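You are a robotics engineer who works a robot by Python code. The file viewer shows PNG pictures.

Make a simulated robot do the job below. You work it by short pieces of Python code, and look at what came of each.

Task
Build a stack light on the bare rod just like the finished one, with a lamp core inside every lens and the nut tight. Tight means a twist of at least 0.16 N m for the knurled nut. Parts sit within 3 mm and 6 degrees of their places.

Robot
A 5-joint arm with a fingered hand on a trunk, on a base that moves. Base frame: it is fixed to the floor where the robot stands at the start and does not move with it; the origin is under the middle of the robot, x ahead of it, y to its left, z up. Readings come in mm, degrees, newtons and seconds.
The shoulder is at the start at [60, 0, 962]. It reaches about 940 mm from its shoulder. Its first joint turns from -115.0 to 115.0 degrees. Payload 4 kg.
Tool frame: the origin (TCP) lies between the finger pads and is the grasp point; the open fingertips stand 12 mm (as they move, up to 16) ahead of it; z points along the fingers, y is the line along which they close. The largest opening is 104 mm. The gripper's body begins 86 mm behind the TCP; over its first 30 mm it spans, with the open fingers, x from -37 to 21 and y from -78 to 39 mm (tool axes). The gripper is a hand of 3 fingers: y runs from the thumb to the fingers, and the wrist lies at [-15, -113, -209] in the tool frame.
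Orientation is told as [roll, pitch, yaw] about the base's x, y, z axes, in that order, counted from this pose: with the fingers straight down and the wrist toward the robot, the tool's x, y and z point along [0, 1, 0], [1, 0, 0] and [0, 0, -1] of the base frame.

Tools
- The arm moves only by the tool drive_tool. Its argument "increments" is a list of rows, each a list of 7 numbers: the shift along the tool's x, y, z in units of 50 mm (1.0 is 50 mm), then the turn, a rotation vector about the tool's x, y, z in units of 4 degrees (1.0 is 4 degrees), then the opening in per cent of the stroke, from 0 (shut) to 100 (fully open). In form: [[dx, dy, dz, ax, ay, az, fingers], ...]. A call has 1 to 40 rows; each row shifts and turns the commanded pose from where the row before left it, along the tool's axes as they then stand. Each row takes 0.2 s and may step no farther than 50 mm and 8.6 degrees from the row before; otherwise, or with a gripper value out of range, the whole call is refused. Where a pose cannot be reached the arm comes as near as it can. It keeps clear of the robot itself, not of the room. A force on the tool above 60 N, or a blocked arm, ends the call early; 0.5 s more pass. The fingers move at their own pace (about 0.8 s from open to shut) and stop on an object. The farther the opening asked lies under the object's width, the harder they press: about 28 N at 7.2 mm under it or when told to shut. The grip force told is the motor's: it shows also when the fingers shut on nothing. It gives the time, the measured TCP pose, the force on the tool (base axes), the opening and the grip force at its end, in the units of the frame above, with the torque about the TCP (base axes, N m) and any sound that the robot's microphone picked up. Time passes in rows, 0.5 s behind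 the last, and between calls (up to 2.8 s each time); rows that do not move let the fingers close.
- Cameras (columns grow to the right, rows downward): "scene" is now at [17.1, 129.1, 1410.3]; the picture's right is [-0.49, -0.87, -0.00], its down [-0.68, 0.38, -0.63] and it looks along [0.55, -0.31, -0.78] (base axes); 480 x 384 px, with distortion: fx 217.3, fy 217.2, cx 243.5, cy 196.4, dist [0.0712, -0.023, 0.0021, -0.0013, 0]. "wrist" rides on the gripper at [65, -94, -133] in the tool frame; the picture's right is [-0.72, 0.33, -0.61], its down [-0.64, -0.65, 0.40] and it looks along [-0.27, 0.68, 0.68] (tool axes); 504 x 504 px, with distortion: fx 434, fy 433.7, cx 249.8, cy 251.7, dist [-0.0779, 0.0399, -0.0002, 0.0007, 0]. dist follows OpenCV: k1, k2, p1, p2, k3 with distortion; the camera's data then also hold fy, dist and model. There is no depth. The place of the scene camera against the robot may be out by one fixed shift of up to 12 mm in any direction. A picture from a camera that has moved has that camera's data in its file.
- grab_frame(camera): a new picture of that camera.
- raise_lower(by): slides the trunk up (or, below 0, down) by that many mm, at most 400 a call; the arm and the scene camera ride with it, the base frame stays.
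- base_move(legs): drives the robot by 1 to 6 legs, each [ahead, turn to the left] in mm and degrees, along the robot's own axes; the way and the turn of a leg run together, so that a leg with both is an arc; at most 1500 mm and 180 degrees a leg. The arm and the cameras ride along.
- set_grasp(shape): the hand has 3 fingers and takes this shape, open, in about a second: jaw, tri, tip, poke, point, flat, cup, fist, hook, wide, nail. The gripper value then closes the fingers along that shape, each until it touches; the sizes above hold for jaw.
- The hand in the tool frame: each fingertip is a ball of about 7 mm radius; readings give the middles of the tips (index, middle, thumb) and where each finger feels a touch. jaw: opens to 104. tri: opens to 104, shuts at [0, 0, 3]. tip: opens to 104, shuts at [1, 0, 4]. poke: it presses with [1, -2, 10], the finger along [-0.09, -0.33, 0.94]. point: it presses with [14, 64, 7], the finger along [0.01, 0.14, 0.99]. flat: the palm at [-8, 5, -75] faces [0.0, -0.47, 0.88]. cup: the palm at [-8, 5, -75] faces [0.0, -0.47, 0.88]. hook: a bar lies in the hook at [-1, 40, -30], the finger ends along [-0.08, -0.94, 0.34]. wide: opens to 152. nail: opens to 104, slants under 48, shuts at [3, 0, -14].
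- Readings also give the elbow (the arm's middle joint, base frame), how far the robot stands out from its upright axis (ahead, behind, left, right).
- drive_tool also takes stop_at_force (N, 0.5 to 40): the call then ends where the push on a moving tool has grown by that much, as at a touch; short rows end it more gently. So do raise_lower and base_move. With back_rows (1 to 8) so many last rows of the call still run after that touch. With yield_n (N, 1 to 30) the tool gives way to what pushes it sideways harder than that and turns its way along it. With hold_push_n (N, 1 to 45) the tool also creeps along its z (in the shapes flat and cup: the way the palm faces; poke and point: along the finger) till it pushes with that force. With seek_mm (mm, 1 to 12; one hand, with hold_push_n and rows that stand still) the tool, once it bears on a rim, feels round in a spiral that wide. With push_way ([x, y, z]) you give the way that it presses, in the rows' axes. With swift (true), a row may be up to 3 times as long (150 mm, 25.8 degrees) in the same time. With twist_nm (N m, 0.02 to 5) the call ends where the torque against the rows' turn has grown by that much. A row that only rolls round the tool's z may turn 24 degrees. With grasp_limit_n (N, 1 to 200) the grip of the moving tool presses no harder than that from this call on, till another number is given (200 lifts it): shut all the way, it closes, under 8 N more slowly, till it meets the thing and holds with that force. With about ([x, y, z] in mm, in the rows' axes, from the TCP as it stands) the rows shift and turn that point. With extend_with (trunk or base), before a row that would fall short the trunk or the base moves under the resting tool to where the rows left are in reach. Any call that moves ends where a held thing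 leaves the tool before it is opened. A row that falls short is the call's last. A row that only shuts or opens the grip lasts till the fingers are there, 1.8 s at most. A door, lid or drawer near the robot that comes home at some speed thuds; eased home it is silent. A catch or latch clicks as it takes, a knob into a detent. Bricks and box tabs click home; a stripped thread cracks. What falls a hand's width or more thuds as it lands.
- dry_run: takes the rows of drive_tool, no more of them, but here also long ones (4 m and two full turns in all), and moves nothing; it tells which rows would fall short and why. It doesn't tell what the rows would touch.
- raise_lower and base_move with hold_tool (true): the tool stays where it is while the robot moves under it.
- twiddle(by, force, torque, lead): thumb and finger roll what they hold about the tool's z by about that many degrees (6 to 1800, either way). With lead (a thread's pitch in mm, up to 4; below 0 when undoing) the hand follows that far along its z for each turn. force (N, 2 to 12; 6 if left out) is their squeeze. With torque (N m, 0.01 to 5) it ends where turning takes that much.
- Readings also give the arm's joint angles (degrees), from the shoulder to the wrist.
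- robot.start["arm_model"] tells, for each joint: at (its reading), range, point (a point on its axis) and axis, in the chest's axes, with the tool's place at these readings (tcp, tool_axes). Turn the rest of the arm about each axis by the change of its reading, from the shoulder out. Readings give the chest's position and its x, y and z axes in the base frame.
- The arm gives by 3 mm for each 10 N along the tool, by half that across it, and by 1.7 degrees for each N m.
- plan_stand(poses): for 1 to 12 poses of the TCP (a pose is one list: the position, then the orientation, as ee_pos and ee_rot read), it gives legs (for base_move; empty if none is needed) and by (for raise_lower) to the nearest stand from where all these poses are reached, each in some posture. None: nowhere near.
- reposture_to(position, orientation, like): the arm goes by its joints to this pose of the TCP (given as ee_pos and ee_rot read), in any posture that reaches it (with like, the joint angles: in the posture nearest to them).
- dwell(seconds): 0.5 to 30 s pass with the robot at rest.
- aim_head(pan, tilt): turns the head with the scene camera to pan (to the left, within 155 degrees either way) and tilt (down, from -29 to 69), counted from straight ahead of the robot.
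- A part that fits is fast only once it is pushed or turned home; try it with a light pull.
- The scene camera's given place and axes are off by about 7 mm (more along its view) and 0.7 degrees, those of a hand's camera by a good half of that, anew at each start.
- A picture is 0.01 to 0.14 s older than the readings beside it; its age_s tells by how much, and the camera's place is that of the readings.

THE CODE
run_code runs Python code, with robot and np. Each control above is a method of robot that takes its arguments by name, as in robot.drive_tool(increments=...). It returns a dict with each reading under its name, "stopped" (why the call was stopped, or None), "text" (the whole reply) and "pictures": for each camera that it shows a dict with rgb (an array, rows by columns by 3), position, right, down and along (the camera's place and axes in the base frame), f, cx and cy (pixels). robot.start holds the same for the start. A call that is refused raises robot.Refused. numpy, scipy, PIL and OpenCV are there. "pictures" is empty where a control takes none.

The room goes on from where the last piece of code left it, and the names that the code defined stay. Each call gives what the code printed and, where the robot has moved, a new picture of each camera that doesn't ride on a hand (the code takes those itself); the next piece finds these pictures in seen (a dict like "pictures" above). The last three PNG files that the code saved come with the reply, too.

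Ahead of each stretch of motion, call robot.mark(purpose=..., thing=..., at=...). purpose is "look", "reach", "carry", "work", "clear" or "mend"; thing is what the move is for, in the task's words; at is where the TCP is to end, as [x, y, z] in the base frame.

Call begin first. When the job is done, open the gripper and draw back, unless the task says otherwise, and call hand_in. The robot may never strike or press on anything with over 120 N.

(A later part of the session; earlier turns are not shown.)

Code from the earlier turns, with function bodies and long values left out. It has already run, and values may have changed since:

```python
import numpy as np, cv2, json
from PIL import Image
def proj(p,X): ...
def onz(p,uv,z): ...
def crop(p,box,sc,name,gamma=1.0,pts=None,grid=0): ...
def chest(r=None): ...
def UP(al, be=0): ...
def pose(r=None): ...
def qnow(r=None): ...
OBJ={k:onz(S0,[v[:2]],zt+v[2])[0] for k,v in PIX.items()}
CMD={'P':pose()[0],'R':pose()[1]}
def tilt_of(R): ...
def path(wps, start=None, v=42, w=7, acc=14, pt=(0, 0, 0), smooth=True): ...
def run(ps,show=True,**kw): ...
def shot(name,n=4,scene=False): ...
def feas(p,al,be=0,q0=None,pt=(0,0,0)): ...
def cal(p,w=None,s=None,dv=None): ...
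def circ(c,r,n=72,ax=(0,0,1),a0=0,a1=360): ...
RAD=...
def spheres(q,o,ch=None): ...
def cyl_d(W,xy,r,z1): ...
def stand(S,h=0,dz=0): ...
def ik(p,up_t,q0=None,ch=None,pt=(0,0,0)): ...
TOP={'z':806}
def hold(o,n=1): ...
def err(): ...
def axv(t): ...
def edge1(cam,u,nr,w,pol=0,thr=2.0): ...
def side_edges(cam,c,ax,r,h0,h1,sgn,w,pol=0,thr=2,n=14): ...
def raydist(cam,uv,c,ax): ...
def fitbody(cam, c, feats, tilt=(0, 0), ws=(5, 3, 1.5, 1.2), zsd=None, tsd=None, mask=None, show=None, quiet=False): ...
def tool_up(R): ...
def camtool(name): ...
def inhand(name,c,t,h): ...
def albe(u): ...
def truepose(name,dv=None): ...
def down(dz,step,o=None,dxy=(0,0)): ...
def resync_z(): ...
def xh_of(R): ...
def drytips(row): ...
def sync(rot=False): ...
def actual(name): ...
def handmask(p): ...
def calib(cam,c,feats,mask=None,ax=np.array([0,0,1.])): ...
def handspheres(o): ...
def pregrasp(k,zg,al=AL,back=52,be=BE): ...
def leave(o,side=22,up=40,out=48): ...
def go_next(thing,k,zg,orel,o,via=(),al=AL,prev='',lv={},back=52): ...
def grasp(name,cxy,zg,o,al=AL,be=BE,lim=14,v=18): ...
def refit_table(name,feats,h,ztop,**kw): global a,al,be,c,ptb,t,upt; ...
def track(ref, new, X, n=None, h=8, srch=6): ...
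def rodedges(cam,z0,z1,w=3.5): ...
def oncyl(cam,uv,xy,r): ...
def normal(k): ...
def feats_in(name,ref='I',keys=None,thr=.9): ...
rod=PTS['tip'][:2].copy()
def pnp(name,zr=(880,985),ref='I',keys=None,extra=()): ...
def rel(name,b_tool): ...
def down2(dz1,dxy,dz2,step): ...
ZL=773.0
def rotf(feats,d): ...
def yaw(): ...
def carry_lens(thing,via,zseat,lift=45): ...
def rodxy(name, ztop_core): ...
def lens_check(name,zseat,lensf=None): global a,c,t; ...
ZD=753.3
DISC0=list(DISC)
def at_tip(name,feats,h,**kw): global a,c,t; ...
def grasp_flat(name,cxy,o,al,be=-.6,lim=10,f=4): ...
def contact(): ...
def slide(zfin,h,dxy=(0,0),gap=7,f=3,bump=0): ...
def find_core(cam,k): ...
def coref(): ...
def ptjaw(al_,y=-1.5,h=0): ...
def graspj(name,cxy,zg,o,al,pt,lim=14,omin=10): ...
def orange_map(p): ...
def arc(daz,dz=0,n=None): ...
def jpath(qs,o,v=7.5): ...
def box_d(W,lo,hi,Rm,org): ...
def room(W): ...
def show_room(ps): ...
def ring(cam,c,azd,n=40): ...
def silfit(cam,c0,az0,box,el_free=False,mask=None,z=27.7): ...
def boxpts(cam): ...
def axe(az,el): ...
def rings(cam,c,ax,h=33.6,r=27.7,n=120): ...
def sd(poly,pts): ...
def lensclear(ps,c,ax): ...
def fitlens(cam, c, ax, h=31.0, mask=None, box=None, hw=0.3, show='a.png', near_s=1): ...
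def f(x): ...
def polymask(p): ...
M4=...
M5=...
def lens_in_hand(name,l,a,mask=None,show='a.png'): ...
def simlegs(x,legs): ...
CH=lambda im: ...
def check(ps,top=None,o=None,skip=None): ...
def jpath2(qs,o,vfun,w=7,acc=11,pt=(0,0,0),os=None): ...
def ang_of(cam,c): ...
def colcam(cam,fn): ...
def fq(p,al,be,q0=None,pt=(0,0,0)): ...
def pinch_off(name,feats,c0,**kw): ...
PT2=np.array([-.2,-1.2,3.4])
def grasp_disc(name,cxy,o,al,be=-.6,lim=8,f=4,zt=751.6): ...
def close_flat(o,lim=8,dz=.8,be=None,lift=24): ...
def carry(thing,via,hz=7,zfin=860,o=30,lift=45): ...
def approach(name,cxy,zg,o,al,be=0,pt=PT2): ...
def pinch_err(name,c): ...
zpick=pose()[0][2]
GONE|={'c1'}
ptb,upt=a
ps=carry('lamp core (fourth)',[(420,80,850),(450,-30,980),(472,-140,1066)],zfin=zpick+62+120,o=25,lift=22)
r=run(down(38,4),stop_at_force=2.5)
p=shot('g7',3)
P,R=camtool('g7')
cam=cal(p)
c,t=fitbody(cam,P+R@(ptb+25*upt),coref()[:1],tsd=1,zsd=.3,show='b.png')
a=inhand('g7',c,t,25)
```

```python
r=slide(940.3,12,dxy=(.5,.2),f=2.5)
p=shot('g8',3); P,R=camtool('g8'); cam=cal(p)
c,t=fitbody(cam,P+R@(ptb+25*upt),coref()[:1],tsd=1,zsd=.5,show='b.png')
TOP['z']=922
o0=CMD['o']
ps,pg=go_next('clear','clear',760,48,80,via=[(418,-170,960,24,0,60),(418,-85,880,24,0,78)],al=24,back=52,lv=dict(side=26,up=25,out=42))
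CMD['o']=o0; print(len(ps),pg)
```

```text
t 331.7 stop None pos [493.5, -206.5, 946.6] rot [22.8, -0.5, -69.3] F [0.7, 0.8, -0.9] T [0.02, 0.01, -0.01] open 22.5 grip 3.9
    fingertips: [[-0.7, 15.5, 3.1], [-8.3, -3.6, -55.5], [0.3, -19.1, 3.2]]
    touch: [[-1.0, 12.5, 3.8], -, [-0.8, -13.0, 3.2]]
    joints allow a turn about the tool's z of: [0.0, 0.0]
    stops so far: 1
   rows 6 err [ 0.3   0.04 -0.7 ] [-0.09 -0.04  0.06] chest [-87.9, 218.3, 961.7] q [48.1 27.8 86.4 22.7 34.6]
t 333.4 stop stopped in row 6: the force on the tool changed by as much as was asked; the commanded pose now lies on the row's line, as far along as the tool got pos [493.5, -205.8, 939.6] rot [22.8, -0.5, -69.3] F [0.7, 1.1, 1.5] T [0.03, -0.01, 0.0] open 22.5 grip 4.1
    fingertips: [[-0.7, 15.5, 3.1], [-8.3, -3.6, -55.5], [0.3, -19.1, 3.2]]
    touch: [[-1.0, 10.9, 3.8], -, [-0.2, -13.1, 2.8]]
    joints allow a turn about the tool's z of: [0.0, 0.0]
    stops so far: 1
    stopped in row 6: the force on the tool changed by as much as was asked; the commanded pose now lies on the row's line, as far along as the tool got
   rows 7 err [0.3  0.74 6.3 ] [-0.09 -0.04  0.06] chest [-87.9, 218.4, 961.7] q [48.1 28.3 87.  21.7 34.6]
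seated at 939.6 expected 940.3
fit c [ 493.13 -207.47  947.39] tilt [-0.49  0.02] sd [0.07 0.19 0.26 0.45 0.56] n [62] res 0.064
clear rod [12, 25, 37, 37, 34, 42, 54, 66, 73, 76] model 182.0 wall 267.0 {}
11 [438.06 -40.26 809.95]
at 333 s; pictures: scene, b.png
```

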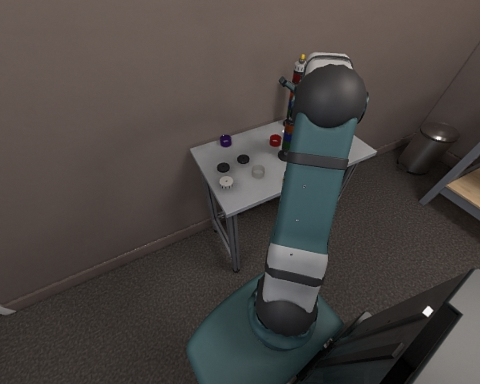

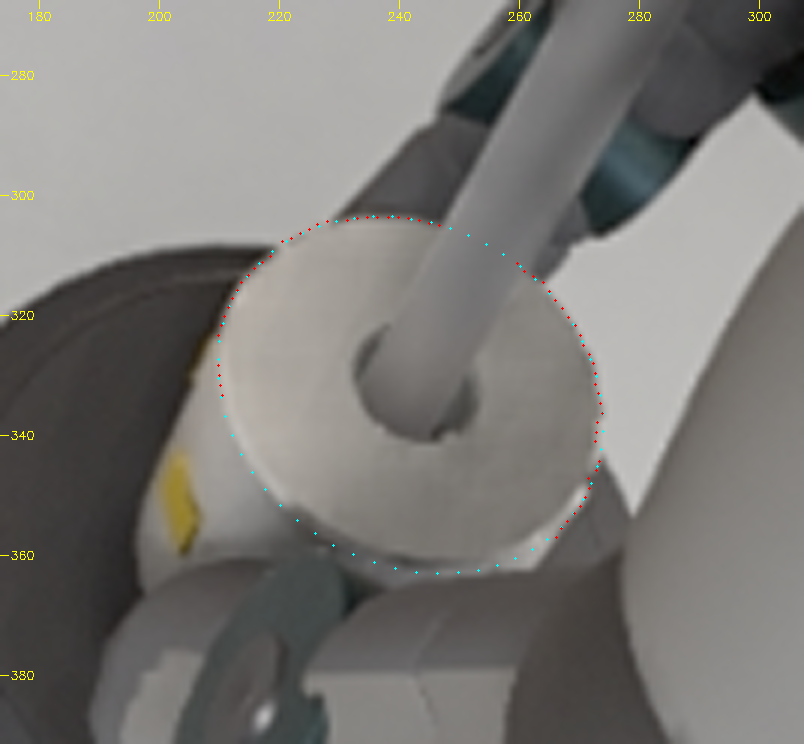

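```python
robot.mark(purpose='clear',thing='lamp core (fourth)',at=[float(v) for v in ps[3][0]])
r=run(ps[:1],show=False); assert not r['stopped']
robot.mark(purpose='reach',thing='clear lens',at=[*map(float,OBJ['clear'][:2]),762.])
r=run(ps[1:]); assert not r['stopped']
p=shot('g9',8,scene=True); cam=cal(p)
crop(p,(0,0,504,504),2,'a.png',1,grid=50,pts=proj(cam,circ(np.r_[OBJ['clear'][:2],ZL],27.7,30)))
crop(p,(90,290,250,460),6,'b.png',1,grid=20)
print(camtool('g9')[0]-CMD['P'],actual('g9')-CMD['P'])
```

```text
t 337.2 stop None pos [436.6, -40.9, 807.6] rot [24.0, -0.1, -61.5] F [0.2, 0.5, 0.6] T [0.02, 0.01, 0.0] open 83.2 grip 0.1
    fingertips: [[0.0, 47.9, 4.4], [-7.1, -4.2, -47.5], [0.4, -48.9, 3.5]]
    joints allow a turn about the tool's z of: [0.0, 0.0]
    stops so far: 1
   rows 10 err [-1.46 -0.64 -2.35] [-0.09 -0.05  0.01] chest [-88.0, 218.3, 961.7] q [ 38.9  21.1 124.6  -8.9  36.4]
[-0.1  -0.91 -2.31] [-0.78 -0.78 -2.33]
at 337 s; pictures: scene, a.png, b.png
```

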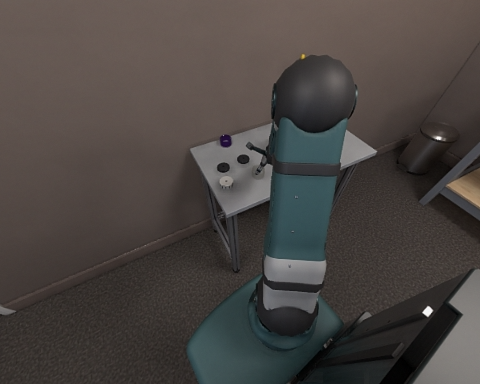

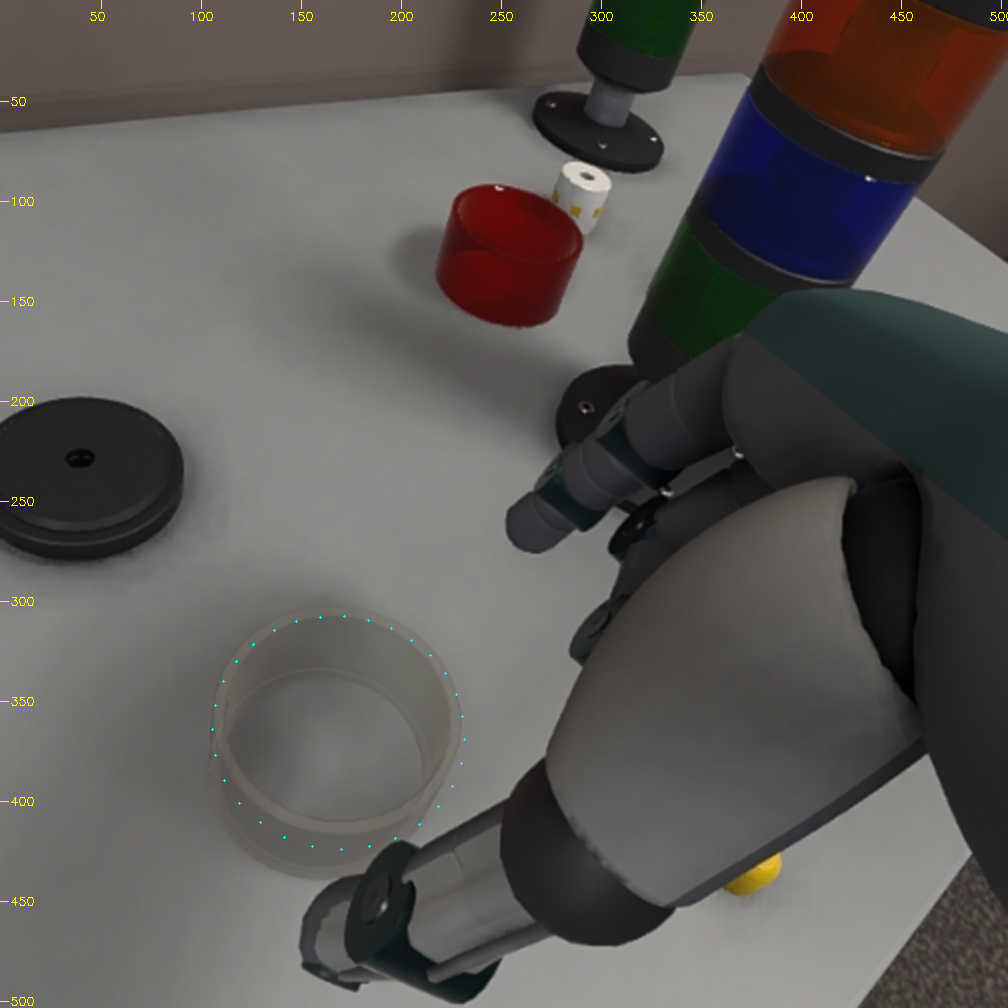

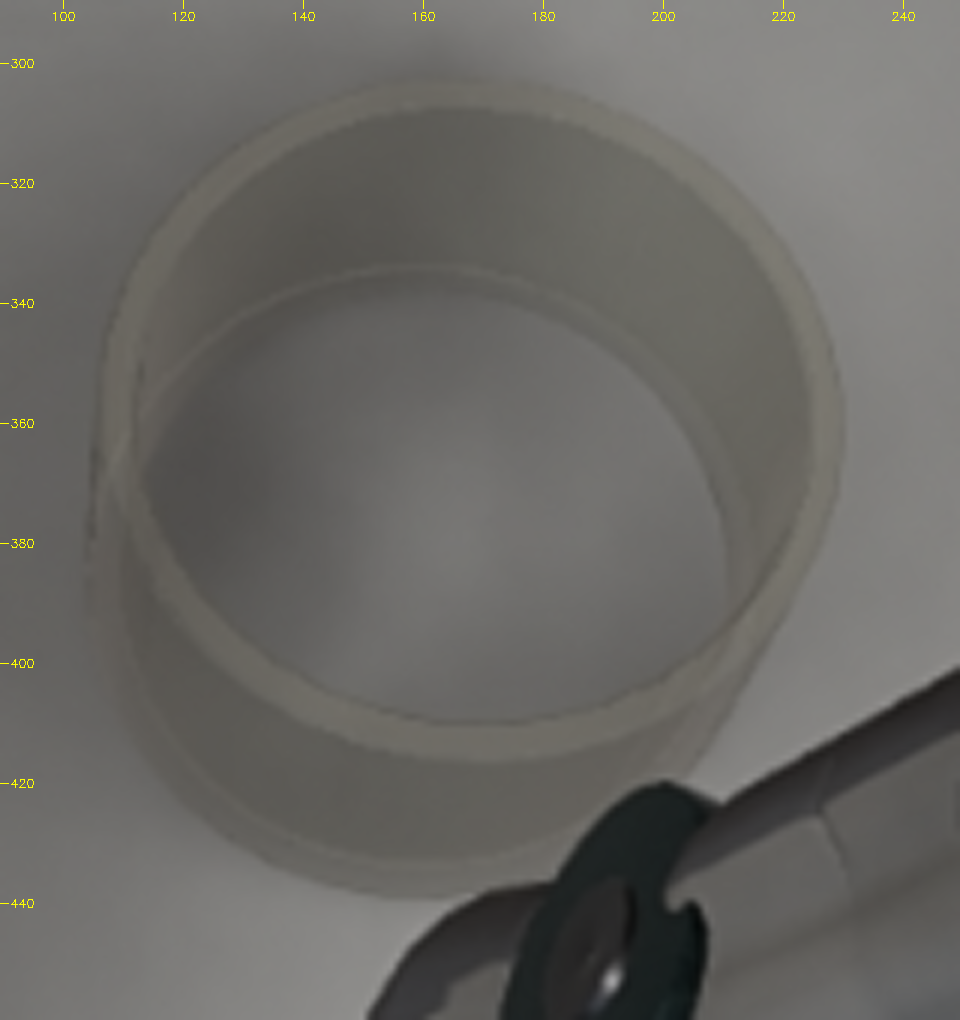

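```python
c0=onz(cam,[[168.3,357]],ZL)[0]; ac=ang_of(cam,c0); print(c0,ac)
def clearf(ac): return [('c',0,24.9,ac+115,ac+250,1),('c',0,27.7,ac-60,ac+45,-1),('c',0,27.7,ac+70,ac+160,0),('c',-30.6,27.7,ac+130,ac+230,-1)][:3]
cl,t=fitbody(cam,c0,clearf(ac),ws=(4,2.5,1.5,1.2),zsd=.4,tsd=.3,show='b.png')
```

```text
[457.52 -28.95 773.  ] 129.87775845229828
fit c [458.12 -30.39 772.63] tilt [ 0.21 -0.07] sd [0.04 0.06 0.14 0.12 0.11] n [84, 58, 62] res 0.048
at 337 s; pictures: b.png
```

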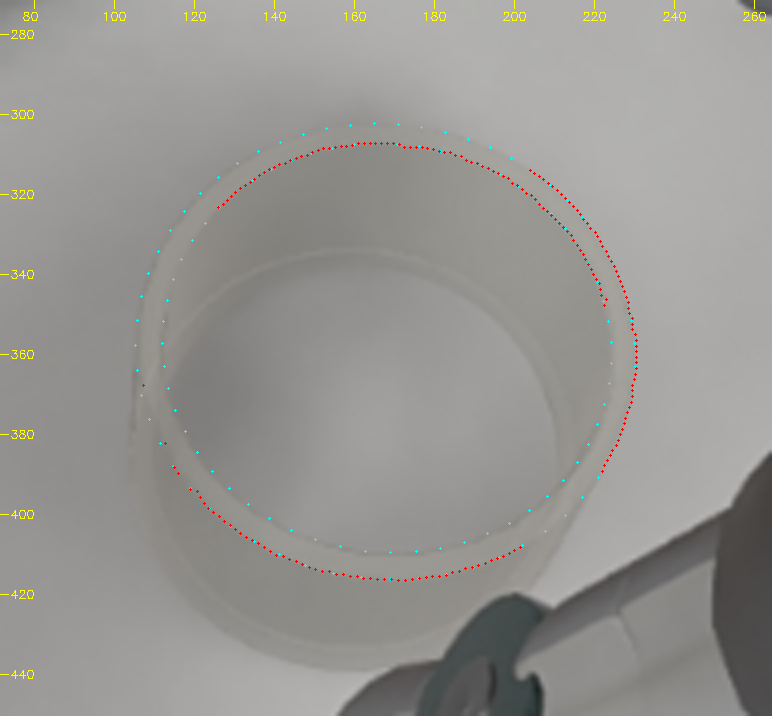

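```python
approach('g9',cl,760,70,24)
p=shot('h1',6); cam=cal(p); P,R=camtool('h1')
ac=ang_of(cam,cl)
c,t=fitbody(cam,np.r_[cl[:2],772.7+(P-actual('h1'))[2]],clearf(ac),ws=(4,2.5,1.5,1.2),zsd=.3,tsd=.3,mask=M4,show='b.png')
e=pinch_err('h1',c)
if abs(e)<1.3:
    r=run(hold(0),grasp_limit_n=5); assert not r['stopped'] and 45<r['opening']<62
```

```text
fit c [458.28 -29.25 771.21] tilt [ 0.03 -0.31] sd [0.09 0.11 0.21 0.14 0.16] n [66, 40, 9] res 0.055
centre off the pinch line -0.49 y -1.6
t 340.2 stop None pos [457.1, -31.6, 763.2] rot [24.0, -0.1, -59.6] F [0.2, 0.0, 0.0] T [-0.01, 0.02, 0.04] open 50.3 grip 4.8
    mean force: [0.25, 0.24, -0.09]
    fingertips: [[0.1, 31.2, 4.0], [-8.9, -3.5, -51.6], [-0.3, -34.1, 2.8]]
    touch: [[1.0, 27.3, 3.6], -, [1.1, -28.1, 3.6]]
    joints allow a turn about the tool's z of: [0.0, 0.0]
    stops so far: 1
   rows 1 err [-0.7  -0.48 -1.15] [-0.09 -0.05 -0.04] chest [-87.9, 218.3, 961.7] q [ 37.   29.1 122.2 -14.4  36.4]
at 340 s; pictures: scene, b.png
```

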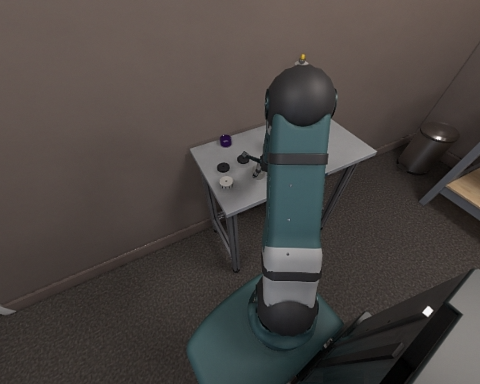

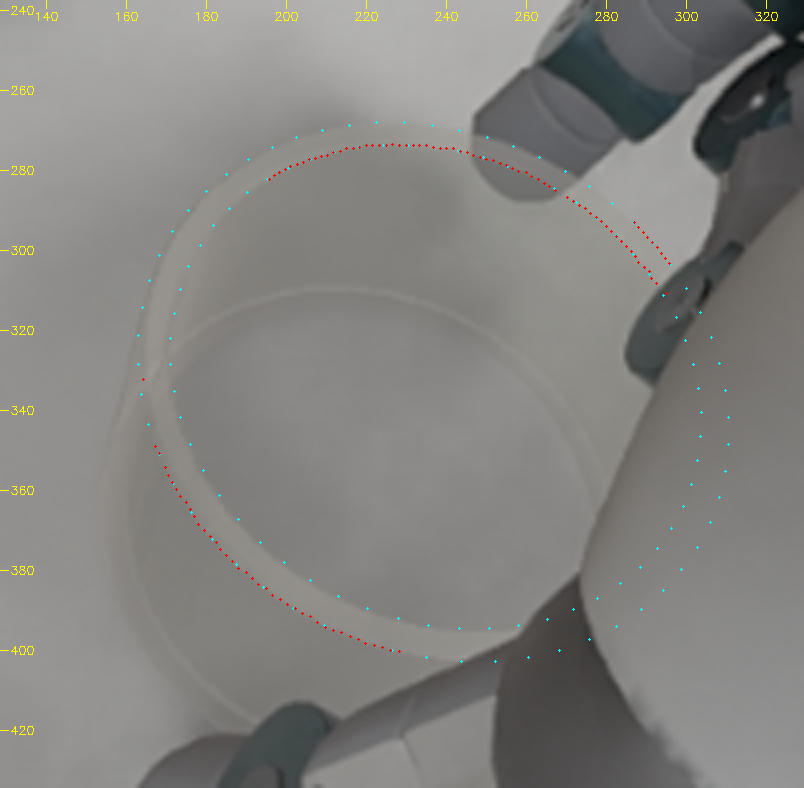

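```python
p=shot('h2',6); cam=cal(p); P,R=camtool('h2')
c,t=fitbody(cam,np.r_[c[:2],772.3+(P-actual('h2'))[2]],clearf(ac),ws=(4,2.5,1.5,1.2),zsd=.3,tsd=.3,mask=M5,show='b.png'); pinch_err('h2',c)
ptb,upt=inhand('h2',c,t,33); al,be=albe(upt); print(ptb,al,be); zpick=pose()[0][2]
GONE|={'clear'}
ps=carry_lens('clear lens',[(455,-45,870),(462,-85,1000),(476,-140,1066)],918.6+3,lift=30); print(len(ps))
```

```text
fit c [458.13 -29.61 771.23] tilt [-0.45 -0.07] sd [0.11 0.11 0.22 0.18 0.16] n [66, 31, 10] res 0.054
centre off the pinch line -0.72 y -1.3
[-8.57 -1.27 21.12] 23.47296401142734 -0.10237619069033596
lens dist/height [(84, 7), (64, 15), (44, 16), (25, 16), (9, 11), (1, -3), (1, -28)]
clear rod [88, 86, 83, 78, 74, 84, 75, 59, 54, 47, 35, 27, 27, 28, 25, 19, 16, 16, 16, 16] model 176.0 wall 257.0 {}
20
at 340 s; pictures: b.png
```

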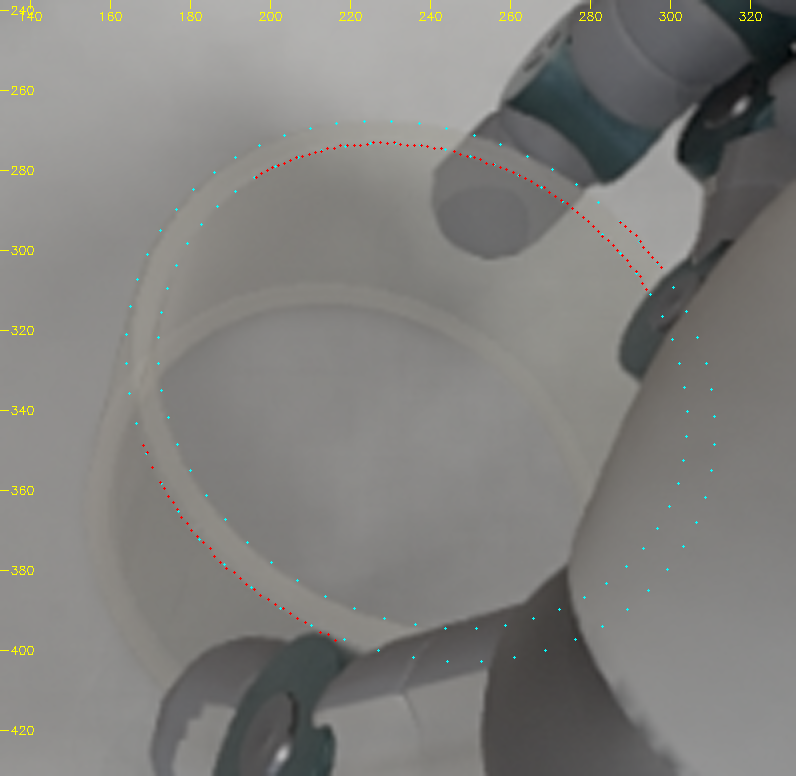

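```python
r=run(ps); assert not r['stopped']
p=shot('h3',6); cam=cal(p); P,R=camtool('h3')
ct=P+R@(ptb+33*upt); ac=ang_of(cam,ct)
pts=np.vstack([proj(cam,circ(ct,27.7,40,R@upt)),proj(cam,circ(np.r_[rod,947.3],12.45,30)),proj(cam,circ(np.r_[rod,918.6],28,40))])
Image.fromarray(np.hstack([crop(p,(130,250,330,470),4,None,.8,grid=20,pts=pts),crop(p,(130,250,330,470),4,None,.8,grid=20)])).save('a.png')
print(ct,P+R@ptb,actual('h3')-P)
```

```text
t 344.7 stop None pos [489.2, -207.8, 952.7] rot [23.5, -0.1, -70.3] F [-0.6, 0.0, -0.9] T [0.01, -0.02, 0.02] open 49.5 grip 5.0
    fingertips: [[-0.2, 32.7, 4.1], [-9.3, -1.7, -57.1], [0.6, -33.6, 3.3]]
    touch: [[-0.8, 27.0, 4.5], -, [0.8, -28.1, 3.8]]
    joints allow a turn about the tool's z of: [0.0, 0.0]
    stops so far: 1
   rows 20 err [-2.78  0.41 -0.68] [-0.18 -0.09  0.16] chest [-88.0, 218.3, 961.7] q [48.4 27.3 86.4 23.4 35.6]
[ 490.83 -206.78  962.24] [ 490.76 -206.89  929.24] [-0.76  0.22  0.34]
at 345 s; pictures: scene, a.png
```

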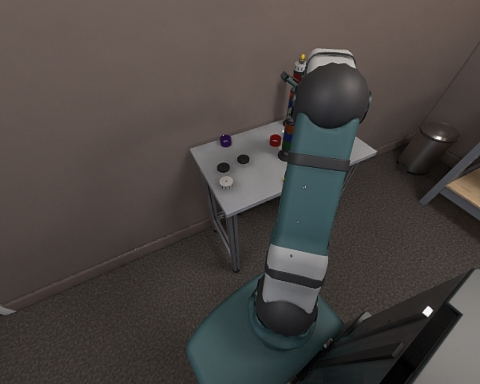

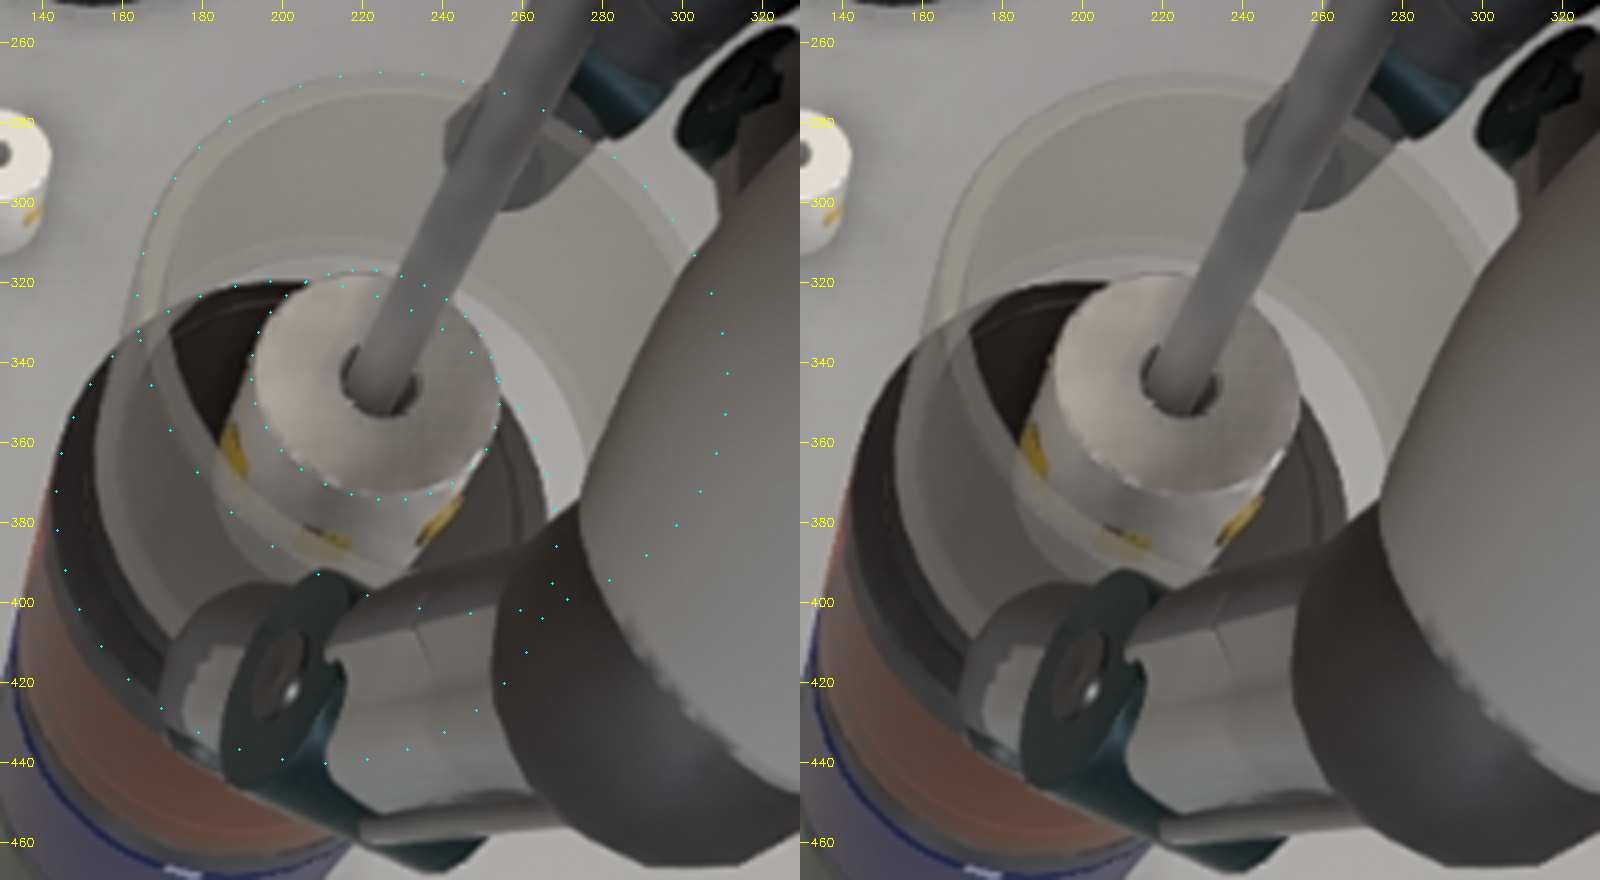

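```python
Mr=M5|polymask([(238,250),(285,250),(285,290),(262,305),(238,305)])
c,t=fitbody(cam,ct,[('c',0,24.9,ac+115,ac+270,1),('c',0,27.7,ac+80,ac+160,1),('c',0,27.7,ac-70,ac-10,-1)],ws=(2.5,1.5,1.2),zsd=.3,tsd=.5,mask=Mr,show='a.png')
a=inhand('h3',c,t,33); print(a,albe(a[1]))
cd_,td=fitbody(cam,np.r_[rod,918.5],[('c',0,28,ac+185,ac+262,1),('c',0,28,ac+90,ac+125,1),('c',28.8,12.45,ac+100,ac+140,0),('c',28.8,12.45,ac+200,ac+260,-1)],ws=(3,2,1.5,1.2),zsd=.3,tsd=.1,mask=M5,show='b.png')
off=(c-33*axv(t))[:2]-cd_[:2]; print('off',off)
assert np.linalg.norm(off)<4.5
ptb,upt=a
s0=CMD['P']+CMD['R']@ptb; x,y=s0[:2]-off
r=run(path([(x,y,s0[2]-5,*albe(upt),0,6)],pt=ptb,acc=8),show=False); assert not r['stopped']
r=run(down(14,2),stop_at_force=2.5); sync(); print(pose()[0],'expected',zpick+58.5+120)
p=shot('h4',6); cam=cal(p); P,R=camtool('h4')
c,t=fitbody(cam,P+R@(ptb+33*upt),[('c',0,24.9,ac+115,ac+270,1),('c',0,27.7,ac+80,ac+160,1),('c',0,27.7,ac-70,ac-10,-1)],ws=(2.5,1.5,1.2),zsd=.5,tsd=1,mask=Mr,show='a.png')
crop(p,(130,250,330,470),4,'c.png',.8,grid=20)
```

```text
fit c [ 491.17 -207.43  961.88] tilt [-0.24 -1.45] sd [0.12 0.17 0.26 0.24 0.19] n [50, 14, 33] res 0.073
(array([-8.14, -1.37, 21.69]), array([ 0.38,  0.02, -0.92])) (np.float64(22.583293046190665), np.float64(1.329630585677243))
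fit c [ 493.36 -205.34  919.11] tilt [-0.24 -0.09] sd [0.07 0.2  0.29 0.09 0.09] n [40, 0, 15, 5] res 0.105
off [-2.05 -1.25]
t 347.2 stop stopped in row 6: the force on the tool changed by as much as was asked; the commanded pose now lies on the row's line, as far along as the tool got pos [492.7, -206.1, 941.8] rot [22.8, -1.4, -68.7] F [0.4, 0.6, -0.1] T [-0.02, 0.03, 0.01] open 49.7 grip 5.2
    fingertips: [[-0.2, 32.7, 4.1], [-9.3, -1.7, -57.1], [-0.1, -32.7, 2.9]]
    touch: [[-1.3, 26.9, 4.4], -, [-1.0, -26.9, 2.9]]
    joints allow a turn about the tool's z of: [0.0, 0.0]
    stops so far: 1
    stopped in row 6: the force on the tool changed by as much as was asked; the commanded pose now lies on the row's line, as far along as the tool got
   rows 7 err [-1.52  0.2   7.38] [ 0.01 -0.23 -0.09] chest [-87.9, 218.3, 961.6] q [48.  27.8 87.6 20.9 33.9]
[ 492.7 -206.1  941.8] expected 941.7
fit c [ 494.13 -205.3   952.99] tilt [-0.09  0.2 ] sd [0.18 0.25 0.39 0.3  0.27] n [49, 13, 19] res 0.044
at 347 s; pictures: scene, b.png, a.png, c.png
```

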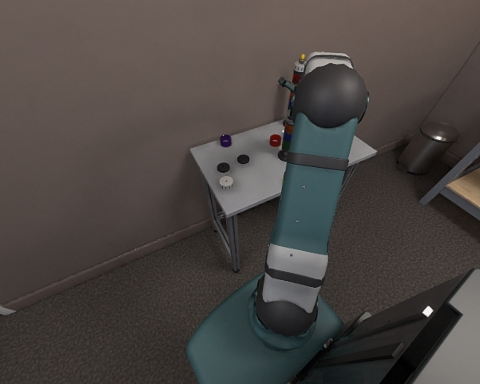

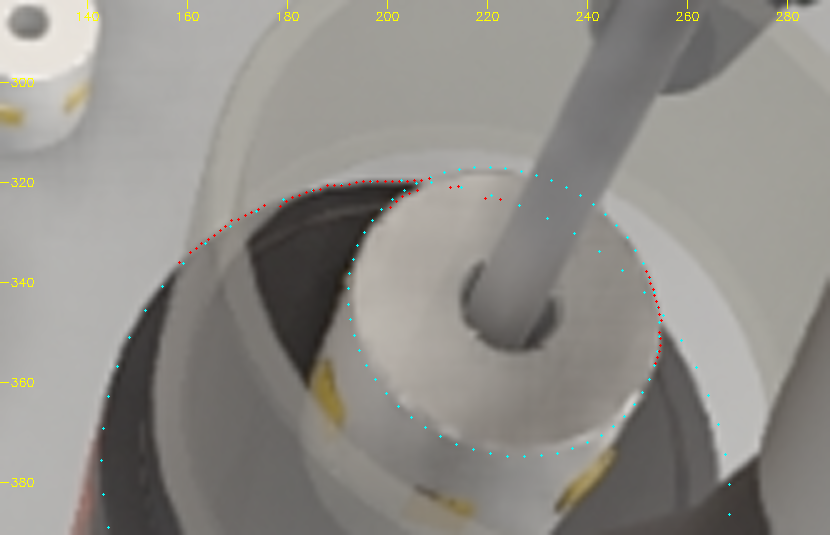

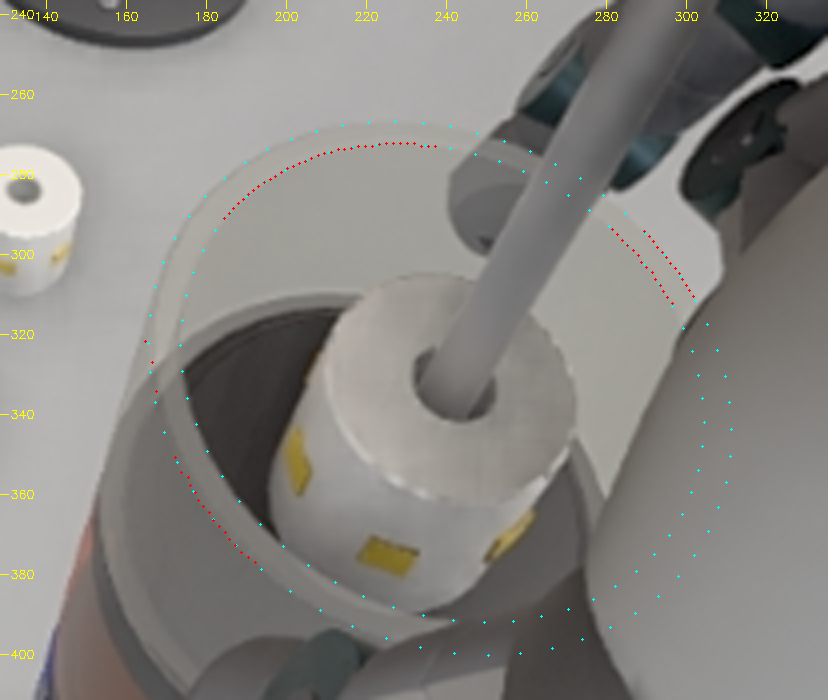

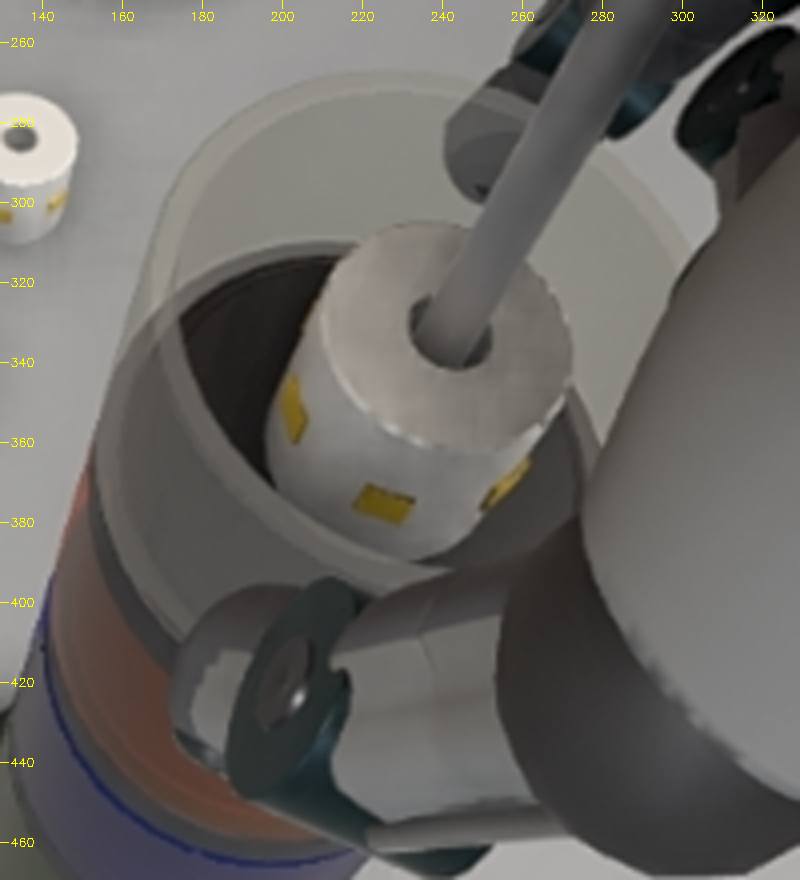

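```python
TOP['z']=953
def clr(q,o,top,ch,skip=None):
    W=spheres(q,o,ch); a=np.minimum(cyl_d(W,OBJ['rod'],28,top),np.minimum(cyl_d(W,OBJ['rod'],3,1052),cyl_d(W,OBJ['rod'],42,750))).min(); m=min(cyl_d(W,OBJ['model'],29,1060).min(),cyl_d(W,OBJ['model'],42,750).min())
    ot=min([cyl_d(W,OBJ[k],RAD[k],755 if k[0]=='d' else 775 if RAD[k]==28 else 767).min() for k in OBJ if k not in GONE and k not in('rod','model',skip)])
    return int(a),int(m),int(ot),int((W[:,2]-W[:,3]).min()-742)
def try_(S,k,al_,top,z=760,h=0,dz=0,be_=0):
    ch=stand(S,h,dz); v=OBJ[k]; q0=np.array([-np.degrees(np.arctan2(v[1]-S[1],v[0]-S[0]))+h,30,100,0,al_*1.4])
    q,e=ik(np.array([v[0],v[1],z]),UP(al_,be_),q0,ch,PT2)
    return (clr(q,2*RAD[k]+16,top,ch,k) if e<.3 else None)
S0=chest()[0]+chest()[1]@[60,0,0]; print(S0)
for k,top in(('red',962),('c5',993)):
    for S in(S0[:2],(60,330),(150,420),(-50,-420),(-20,-520),(40,-620)):
        print(k,np.round(S),[(a_,try_(S,k,a_,top)) for a_ in(-55,-45,-35,0,25,35,45,55)])
```

```text
[-28.2  224.27 961.6 ]
red [-28. 224.] [(-55, (8, 128, 56, 9)), (-45, (9, 124, 59, 9)), (-35, (5, 120, 60, 9)), (0, (-24, 95, 30, 9)), (25, (-43, 89, 14, 9)), (35, (-37, 92, 16, 9)), (45, (-48, 94, 19, 9)), (55, (-50, 95, 21, 9))]
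red [ 60 330] [(-55, (10, 120, 51, 9)), (-45, (10, 116, 57, 9)), (-35, (10, 112, 52, 9)), (0, (-11, 91, 23, 9)), (25, (-26, 92, 16, 9)), (35, (-34, 95, 21, 9)), (45, (-42, 98, 24, 9)), (55, (-45, 100, 21, 9))]
red [150 420] [(-55, (10, 113, 27, 9)), (-45, (11, 110, 42, 9)), (-35, (12, 106, 45, 9)), (0, (0, 89, 18, 9)), (25, (-16, 96, 21, 9)), (35, (-31, 100, 26, 9)), (45, (-50, 103, 26, 9)), (55, (-47, 106, 25, 9))]
red [ -50 -420] [(-55, (-41, 112, 34, 9)), (-45, (-48, 115, 35, 9)), (-35, (-47, 119, 36, 9)), (0, (-32, 116, 54, 9)), (25, (-30, 76, 29, 9)), (35, (-36, 76, 23, 9)), (45, (-39, 81, 19, 9)), (55, (-21, 76, 12, 9))]
red [ -20 -520] [(-55, (-51, 106, 31, 9)), (-45, (-37, 109, 33, 9)), (-35, (-33, 113, 35, 9)), (0, (-30, 117, 48, 9)), (25, (-39, 70, 31, 9)), (35, (-38, 66, 22, 9)), (45, (-25, 69, 16, 9)), (55, (-8, 74, 12, 9))]
red [  40 -620] [(-55, (-44, 101, 24, 9)), (-45, (-38, 103, 29, 9)), (-35, (-22, 107, 33, 9)), (0, (-31, 106, 42, 9)), (25, (-34, 66, 34, 9)), (35, (-22, 57, 24, 9)), (45, (-8, 55, 15, 9)), (55, (8, 57, 7, 9))]
c5 [-28. 224.] [(-55, (-24, 45, 6, 9)), (-45, (-28, 43, 13, 9)), (-35, (-39, 40, 19, 9)), (0, None), (25, (-59, 25, 14, 9)), (35, (-50, 29, 12, 9)), (45, (-47, 31, 10, 9)), (55, (-47, 32, 6, 9))]
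c5 [ 60 330] [(-55, (0, 41, 1, 9)), (-45, (-3, 39, 9, 9)), (-35, (-14, 36, 17, 9)), (0, None), (25, (-59, 29, 13, 9)), (35, (-56, 32, 11, 9)), (45, (-57, 34, 7, 9)), (55, (-51, 36, 2, 9))]
c5 [150 420] [(-55, (21, 37, 1, 9)), (-45, (18, 35, 9, 9)), (-35, (8, 33, 14, 9)), (0, None), (25, None), (35, (-33, 35, 10, 9)), (45, (-36, 37, 6, 9)), (55, (-37, 39, 1, 9))]
c5 [ -50 -420] [(-55, (0, 46, -7, 9)), (-45, (15, 48, 0, 9)), (-35, (22, 51, 10, 9)), (0, (-11, 32, 27, 9)), (25, (10, 13, 27, 9)), (35, (16, 11, 24, 9)), (45, (23, 10, 18, 9)), (55, (32, 12, 9, 9))]
c5 [ -20 -520] [(-55, (-1, 42, -7, 9)), (-45, (13, 44, -1, 9)), (-35, (33, 47, 6, 9)), (0, (2, 34, 28, 9)), (25, (20, 4, 25, 9)), (35, (29, 13, 23, 9)), (45, (40, 9, 19, 9)), (55, (52, 7, 10, 9))]
c5 [  40 -620] [(-55, (4, 38, -7, 9)), (-45, (14, 40, -3, 9)), (-35, (30, 43, 3, 9)), (0, (22, 37, 30, 9)), (25, (35, -4, 25, 9)), (35, (46, 2, 24, 9)), (45, (59, 9, 20, 9)), (55, (72, 6, 14, 9))]
at 347 s; pictures: none, as the robot has not moved
```

```python
o0=CMD['o']
ps,pg=go_next('disc','d1',753,74,78,via=[(425,-160,975,24,0,76),(470,-40,900,24,0,78)],al=24,back=50,lv=dict(side=22,up=35,out=48))
CMD['o']=o0; print(len(ps),pg)
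```

```text
clear rod [8, 15, 25, 22, 24, 37, 52, 81, 108, 126, 146, 161, 168] model 177.0 wall 176.0 {}
14 [550.39  67.55 801.12]
at 347 s; pictures: none, as the robot has not moved
```

```python
robot.mark(purpose='clear',thing='clear lens',at=[float(v) for v in ps[3][0]])
r=run(ps[:1],show=False); assert not r['stopped']
robot.mark(purpose='reach',thing='black disc (fourth)',at=[*map(float,OBJ['d1'][:2]),752.])
r=run(ps[1:]); assert not r['stopped']
p=shot('h5',4,scene=True); cam=cal(p)
crop(p,(0,0,504,504),2,'a.png',.7,grid=50,pts=proj(cam,circ(np.r_[OBJ['d1'][:2],750],28,40)))
cd,t=fitbody(cam,np.r_[OBJ['d1'][:2],ZD],rotf(DISC0,yaw()+63),ws=(9,5,3,1.5,1.2),zsd=.3,tsd=.3,show='b.png')
print(camtool('h5')[0]-CMD['P'],actual('h5')-CMD['P'])
```

```text
t 351.4 stop None pos [549.7, 66.1, 799.7] rot [24.0, 0.0, -46.6] F [-0.1, -0.1, -0.1] T [-0.01, 0.0, -0.01] open 82.3 grip 0.0
    fingertips: [[0.2, 48.2, 3.9], [-9.0, -2.7, -46.6], [-0.2, -48.0, 2.6]]
    joints allow a turn about the tool's z of: [0.0, 0.0]
    stops so far: 1
   rows 13 err [-0.69 -1.45 -1.42] [0.   0.   0.11] chest [-88.0, 218.3, 961.7] q [ 24.2  29.7 111.6  -4.4  36.3]
fit c [563.9   82.69 753.54] tilt [-0.45 -0.05] sd [0.07 0.04 0.14 0.11 0.11] n [33, 90, 65] res 0.048
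[-0.71 -1.23  0.41] [-0.7  -1.34 -0.51]
at 351 s; pictures: scene, a.png, b.png
```

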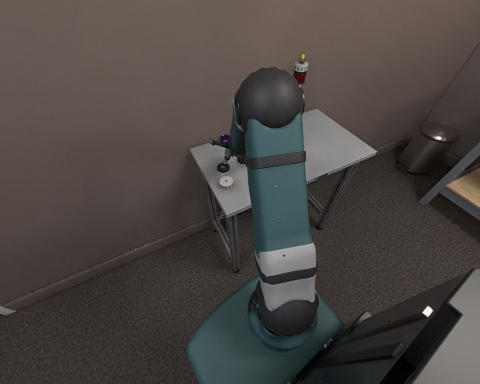

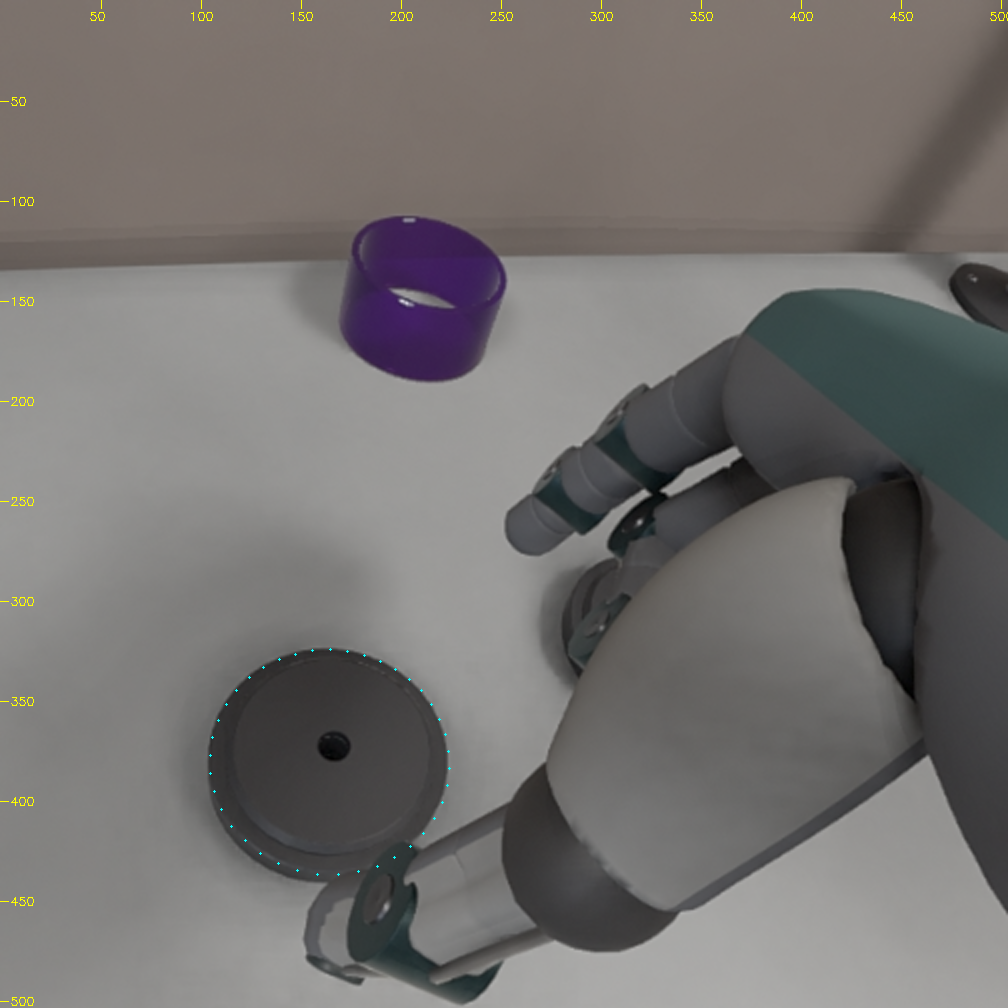

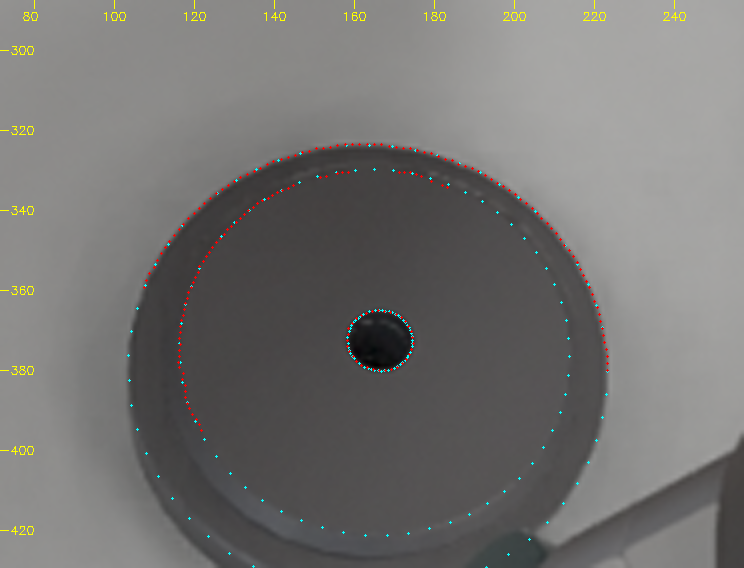

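```python
r=grasp_disc('h5',cd,70,24,be=-.2)
shot('h6',3); P,R=camtool('h6'); c,t=pinch_off('h6',rotf(DISC0,yaw()+63),np.r_[cd[:2],ZD],zsd=.3,tsd=.3); e=pinch_err('h6',c)
assert abs(e)<1.6
def close_flat(o,lim=8,dz=.8,be=None,lift=24):
    al_,be_=tilt_of(CMD['R']); P,R,q=feas(CMD['P']-[0,0,dz],al_,be_ if be is None else be,qnow())
    r=run([(P,R,o),(P,R,0),(P,R,0),(P,R,0)],grasp_limit_n=lim,show=False); assert not r['stopped']; print('open',r['opening'],r['finger_force'],r['force'])
    if r['finger_force']<lim*.6 or r['opening']>56:
        r=run(hold(0),show=False); print('open',r['opening'],r['finger_force'],r['force'])
    assert 40<r['opening']<60
    r=run(down(-lift,8)); assert not r['stopped'] and r['opening']>40
    return r
r=close_flat(70)
shot('h7',3); P,R=camtool('h7'); c,t=pinch_off('h7',rotf(DISC0,yaw()+63),P+R@(PT2+4*UP(24)),tsd=2,show='a.png'); contact()
```

```text
t 354.0 stop stopped in row 4: the force on the tool changed by as much as was asked; the commanded pose now lies on the row's line, as far along as the tool got pos [565.2, 82.5, 752.5] rot [24.1, 0.1, -45.1] F [-0.4, 0.4, 1.0] T [0.02, 0.0, 0.0] open 69.2 grip 0.0
    fingertips: [[-0.7, 43.0, 3.6], [-8.7, -3.6, -46.9], [0.3, -43.5, 2.5]]
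    touch: [-, -, [-6.5, -48.1, 11.2]]
    joints allow a turn about the tool's z of: [0.0, 0.0]
    stops so far: 1
    stopped in row 4: the force on the tool changed by as much as was asked; the commanded pose now lies on the row's line, as far along as the tool got
   rows 4 err [0.58 0.29 5.72] [-0.   -0.14 -0.02] chest [-87.9, 218.3, 961.6] q [ 22.3  36.9 109.2  -9.1  36.6]
h6 centre xh -1.4 y 0.2 | tips xh [0.8 1.3] h [-4.6 -2.8] albe [23.7 -0.3] c [564.85  82.33 753.28]
centre off the pinch line -2.61 y 0.2
Traceback (most recent call last):
  File "code167", line 3, in <module>
    assert abs(e)<1.6
           ^^^^^^^^^^
AssertionError
at 354 s; pictures: scene
```

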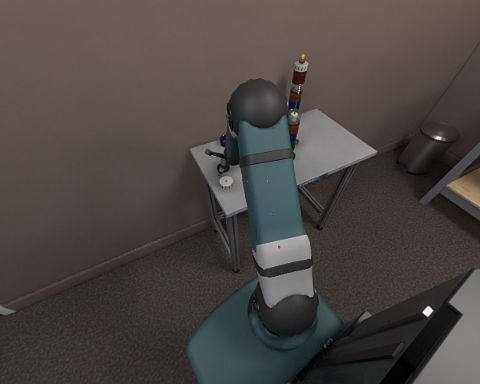

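```python
def close_flat(o,lim=8,dz=.8,be=None,lift=24,dxh=0):
    al_,be_=tilt_of(CMD['R']); P,R,q=feas(CMD['P']+dxh*xh_of(CMD['R'])-[0,0,dz],al_,be_ if be is None else be,qnow())
    r=run([(P,R,o)]*(2 if dxh else 1)+[(P,R,0)]*3,grasp_limit_n=lim,show=False); assert not r['stopped']; print('open',r['opening'],r['finger_force'],r['force'])
    if r['finger_force']<lim*.6 or r['opening']>56:
        r=run(hold(0),show=False); print('open',r['opening'],r['finger_force'],r['force'])
    assert 40<r['opening']<60
    r=run(down(-lift,8)); assert not r['stopped'] and r['opening']>40
    return r
r=close_flat(70,dxh=-2.5,dz=.6)
shot('h7',3); P,R=camtool('h7'); c,t=pinch_off('h7',rotf(DISC0,yaw()+63),P+R@(PT2+4*UP(24)),tsd=2,show='a.png'); contact()
```

```text
open 49.7 7.9 [-1.7, 0.7, 2.7]
t 357.1 stop None pos [563.4, 80.6, 774.8] rot [23.9, 0.1, -45.3] F [-0.1, -0.4, -1.1] T [-0.02, 0.02, 0.02] open 48.2 grip 8.0
    fingertips: [[-0.3, 28.3, 4.1], [-9.6, -2.9, -57.3], [1.2, -36.1, 3.6]]
    touch: [[0.3, 23.2, 3.5], -, [1.2, -30.7, 2.8]]
    joints allow a turn about the tool's z of: [0.0, 0.0]
    stops so far: 1
   rows 3 err [0.98 0.48 0.22] [-0.14  0.    0.03] chest [-87.8, 218.3, 961.7] q [ 22.6  33.8 109.6  -6.5  36.4]
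h7 centre xh 1.4 y -3.3 | tips xh [1.4 2.5] h [-4.6 -3.6] albe [23.5  0.1] c [562.69  84.02 776.83]
finger 0 centre h -3.9 touch h rel 0.8; finger 2 centre h -2.7 touch h rel 0.7;
at 357 s; pictures: scene, a.png
```

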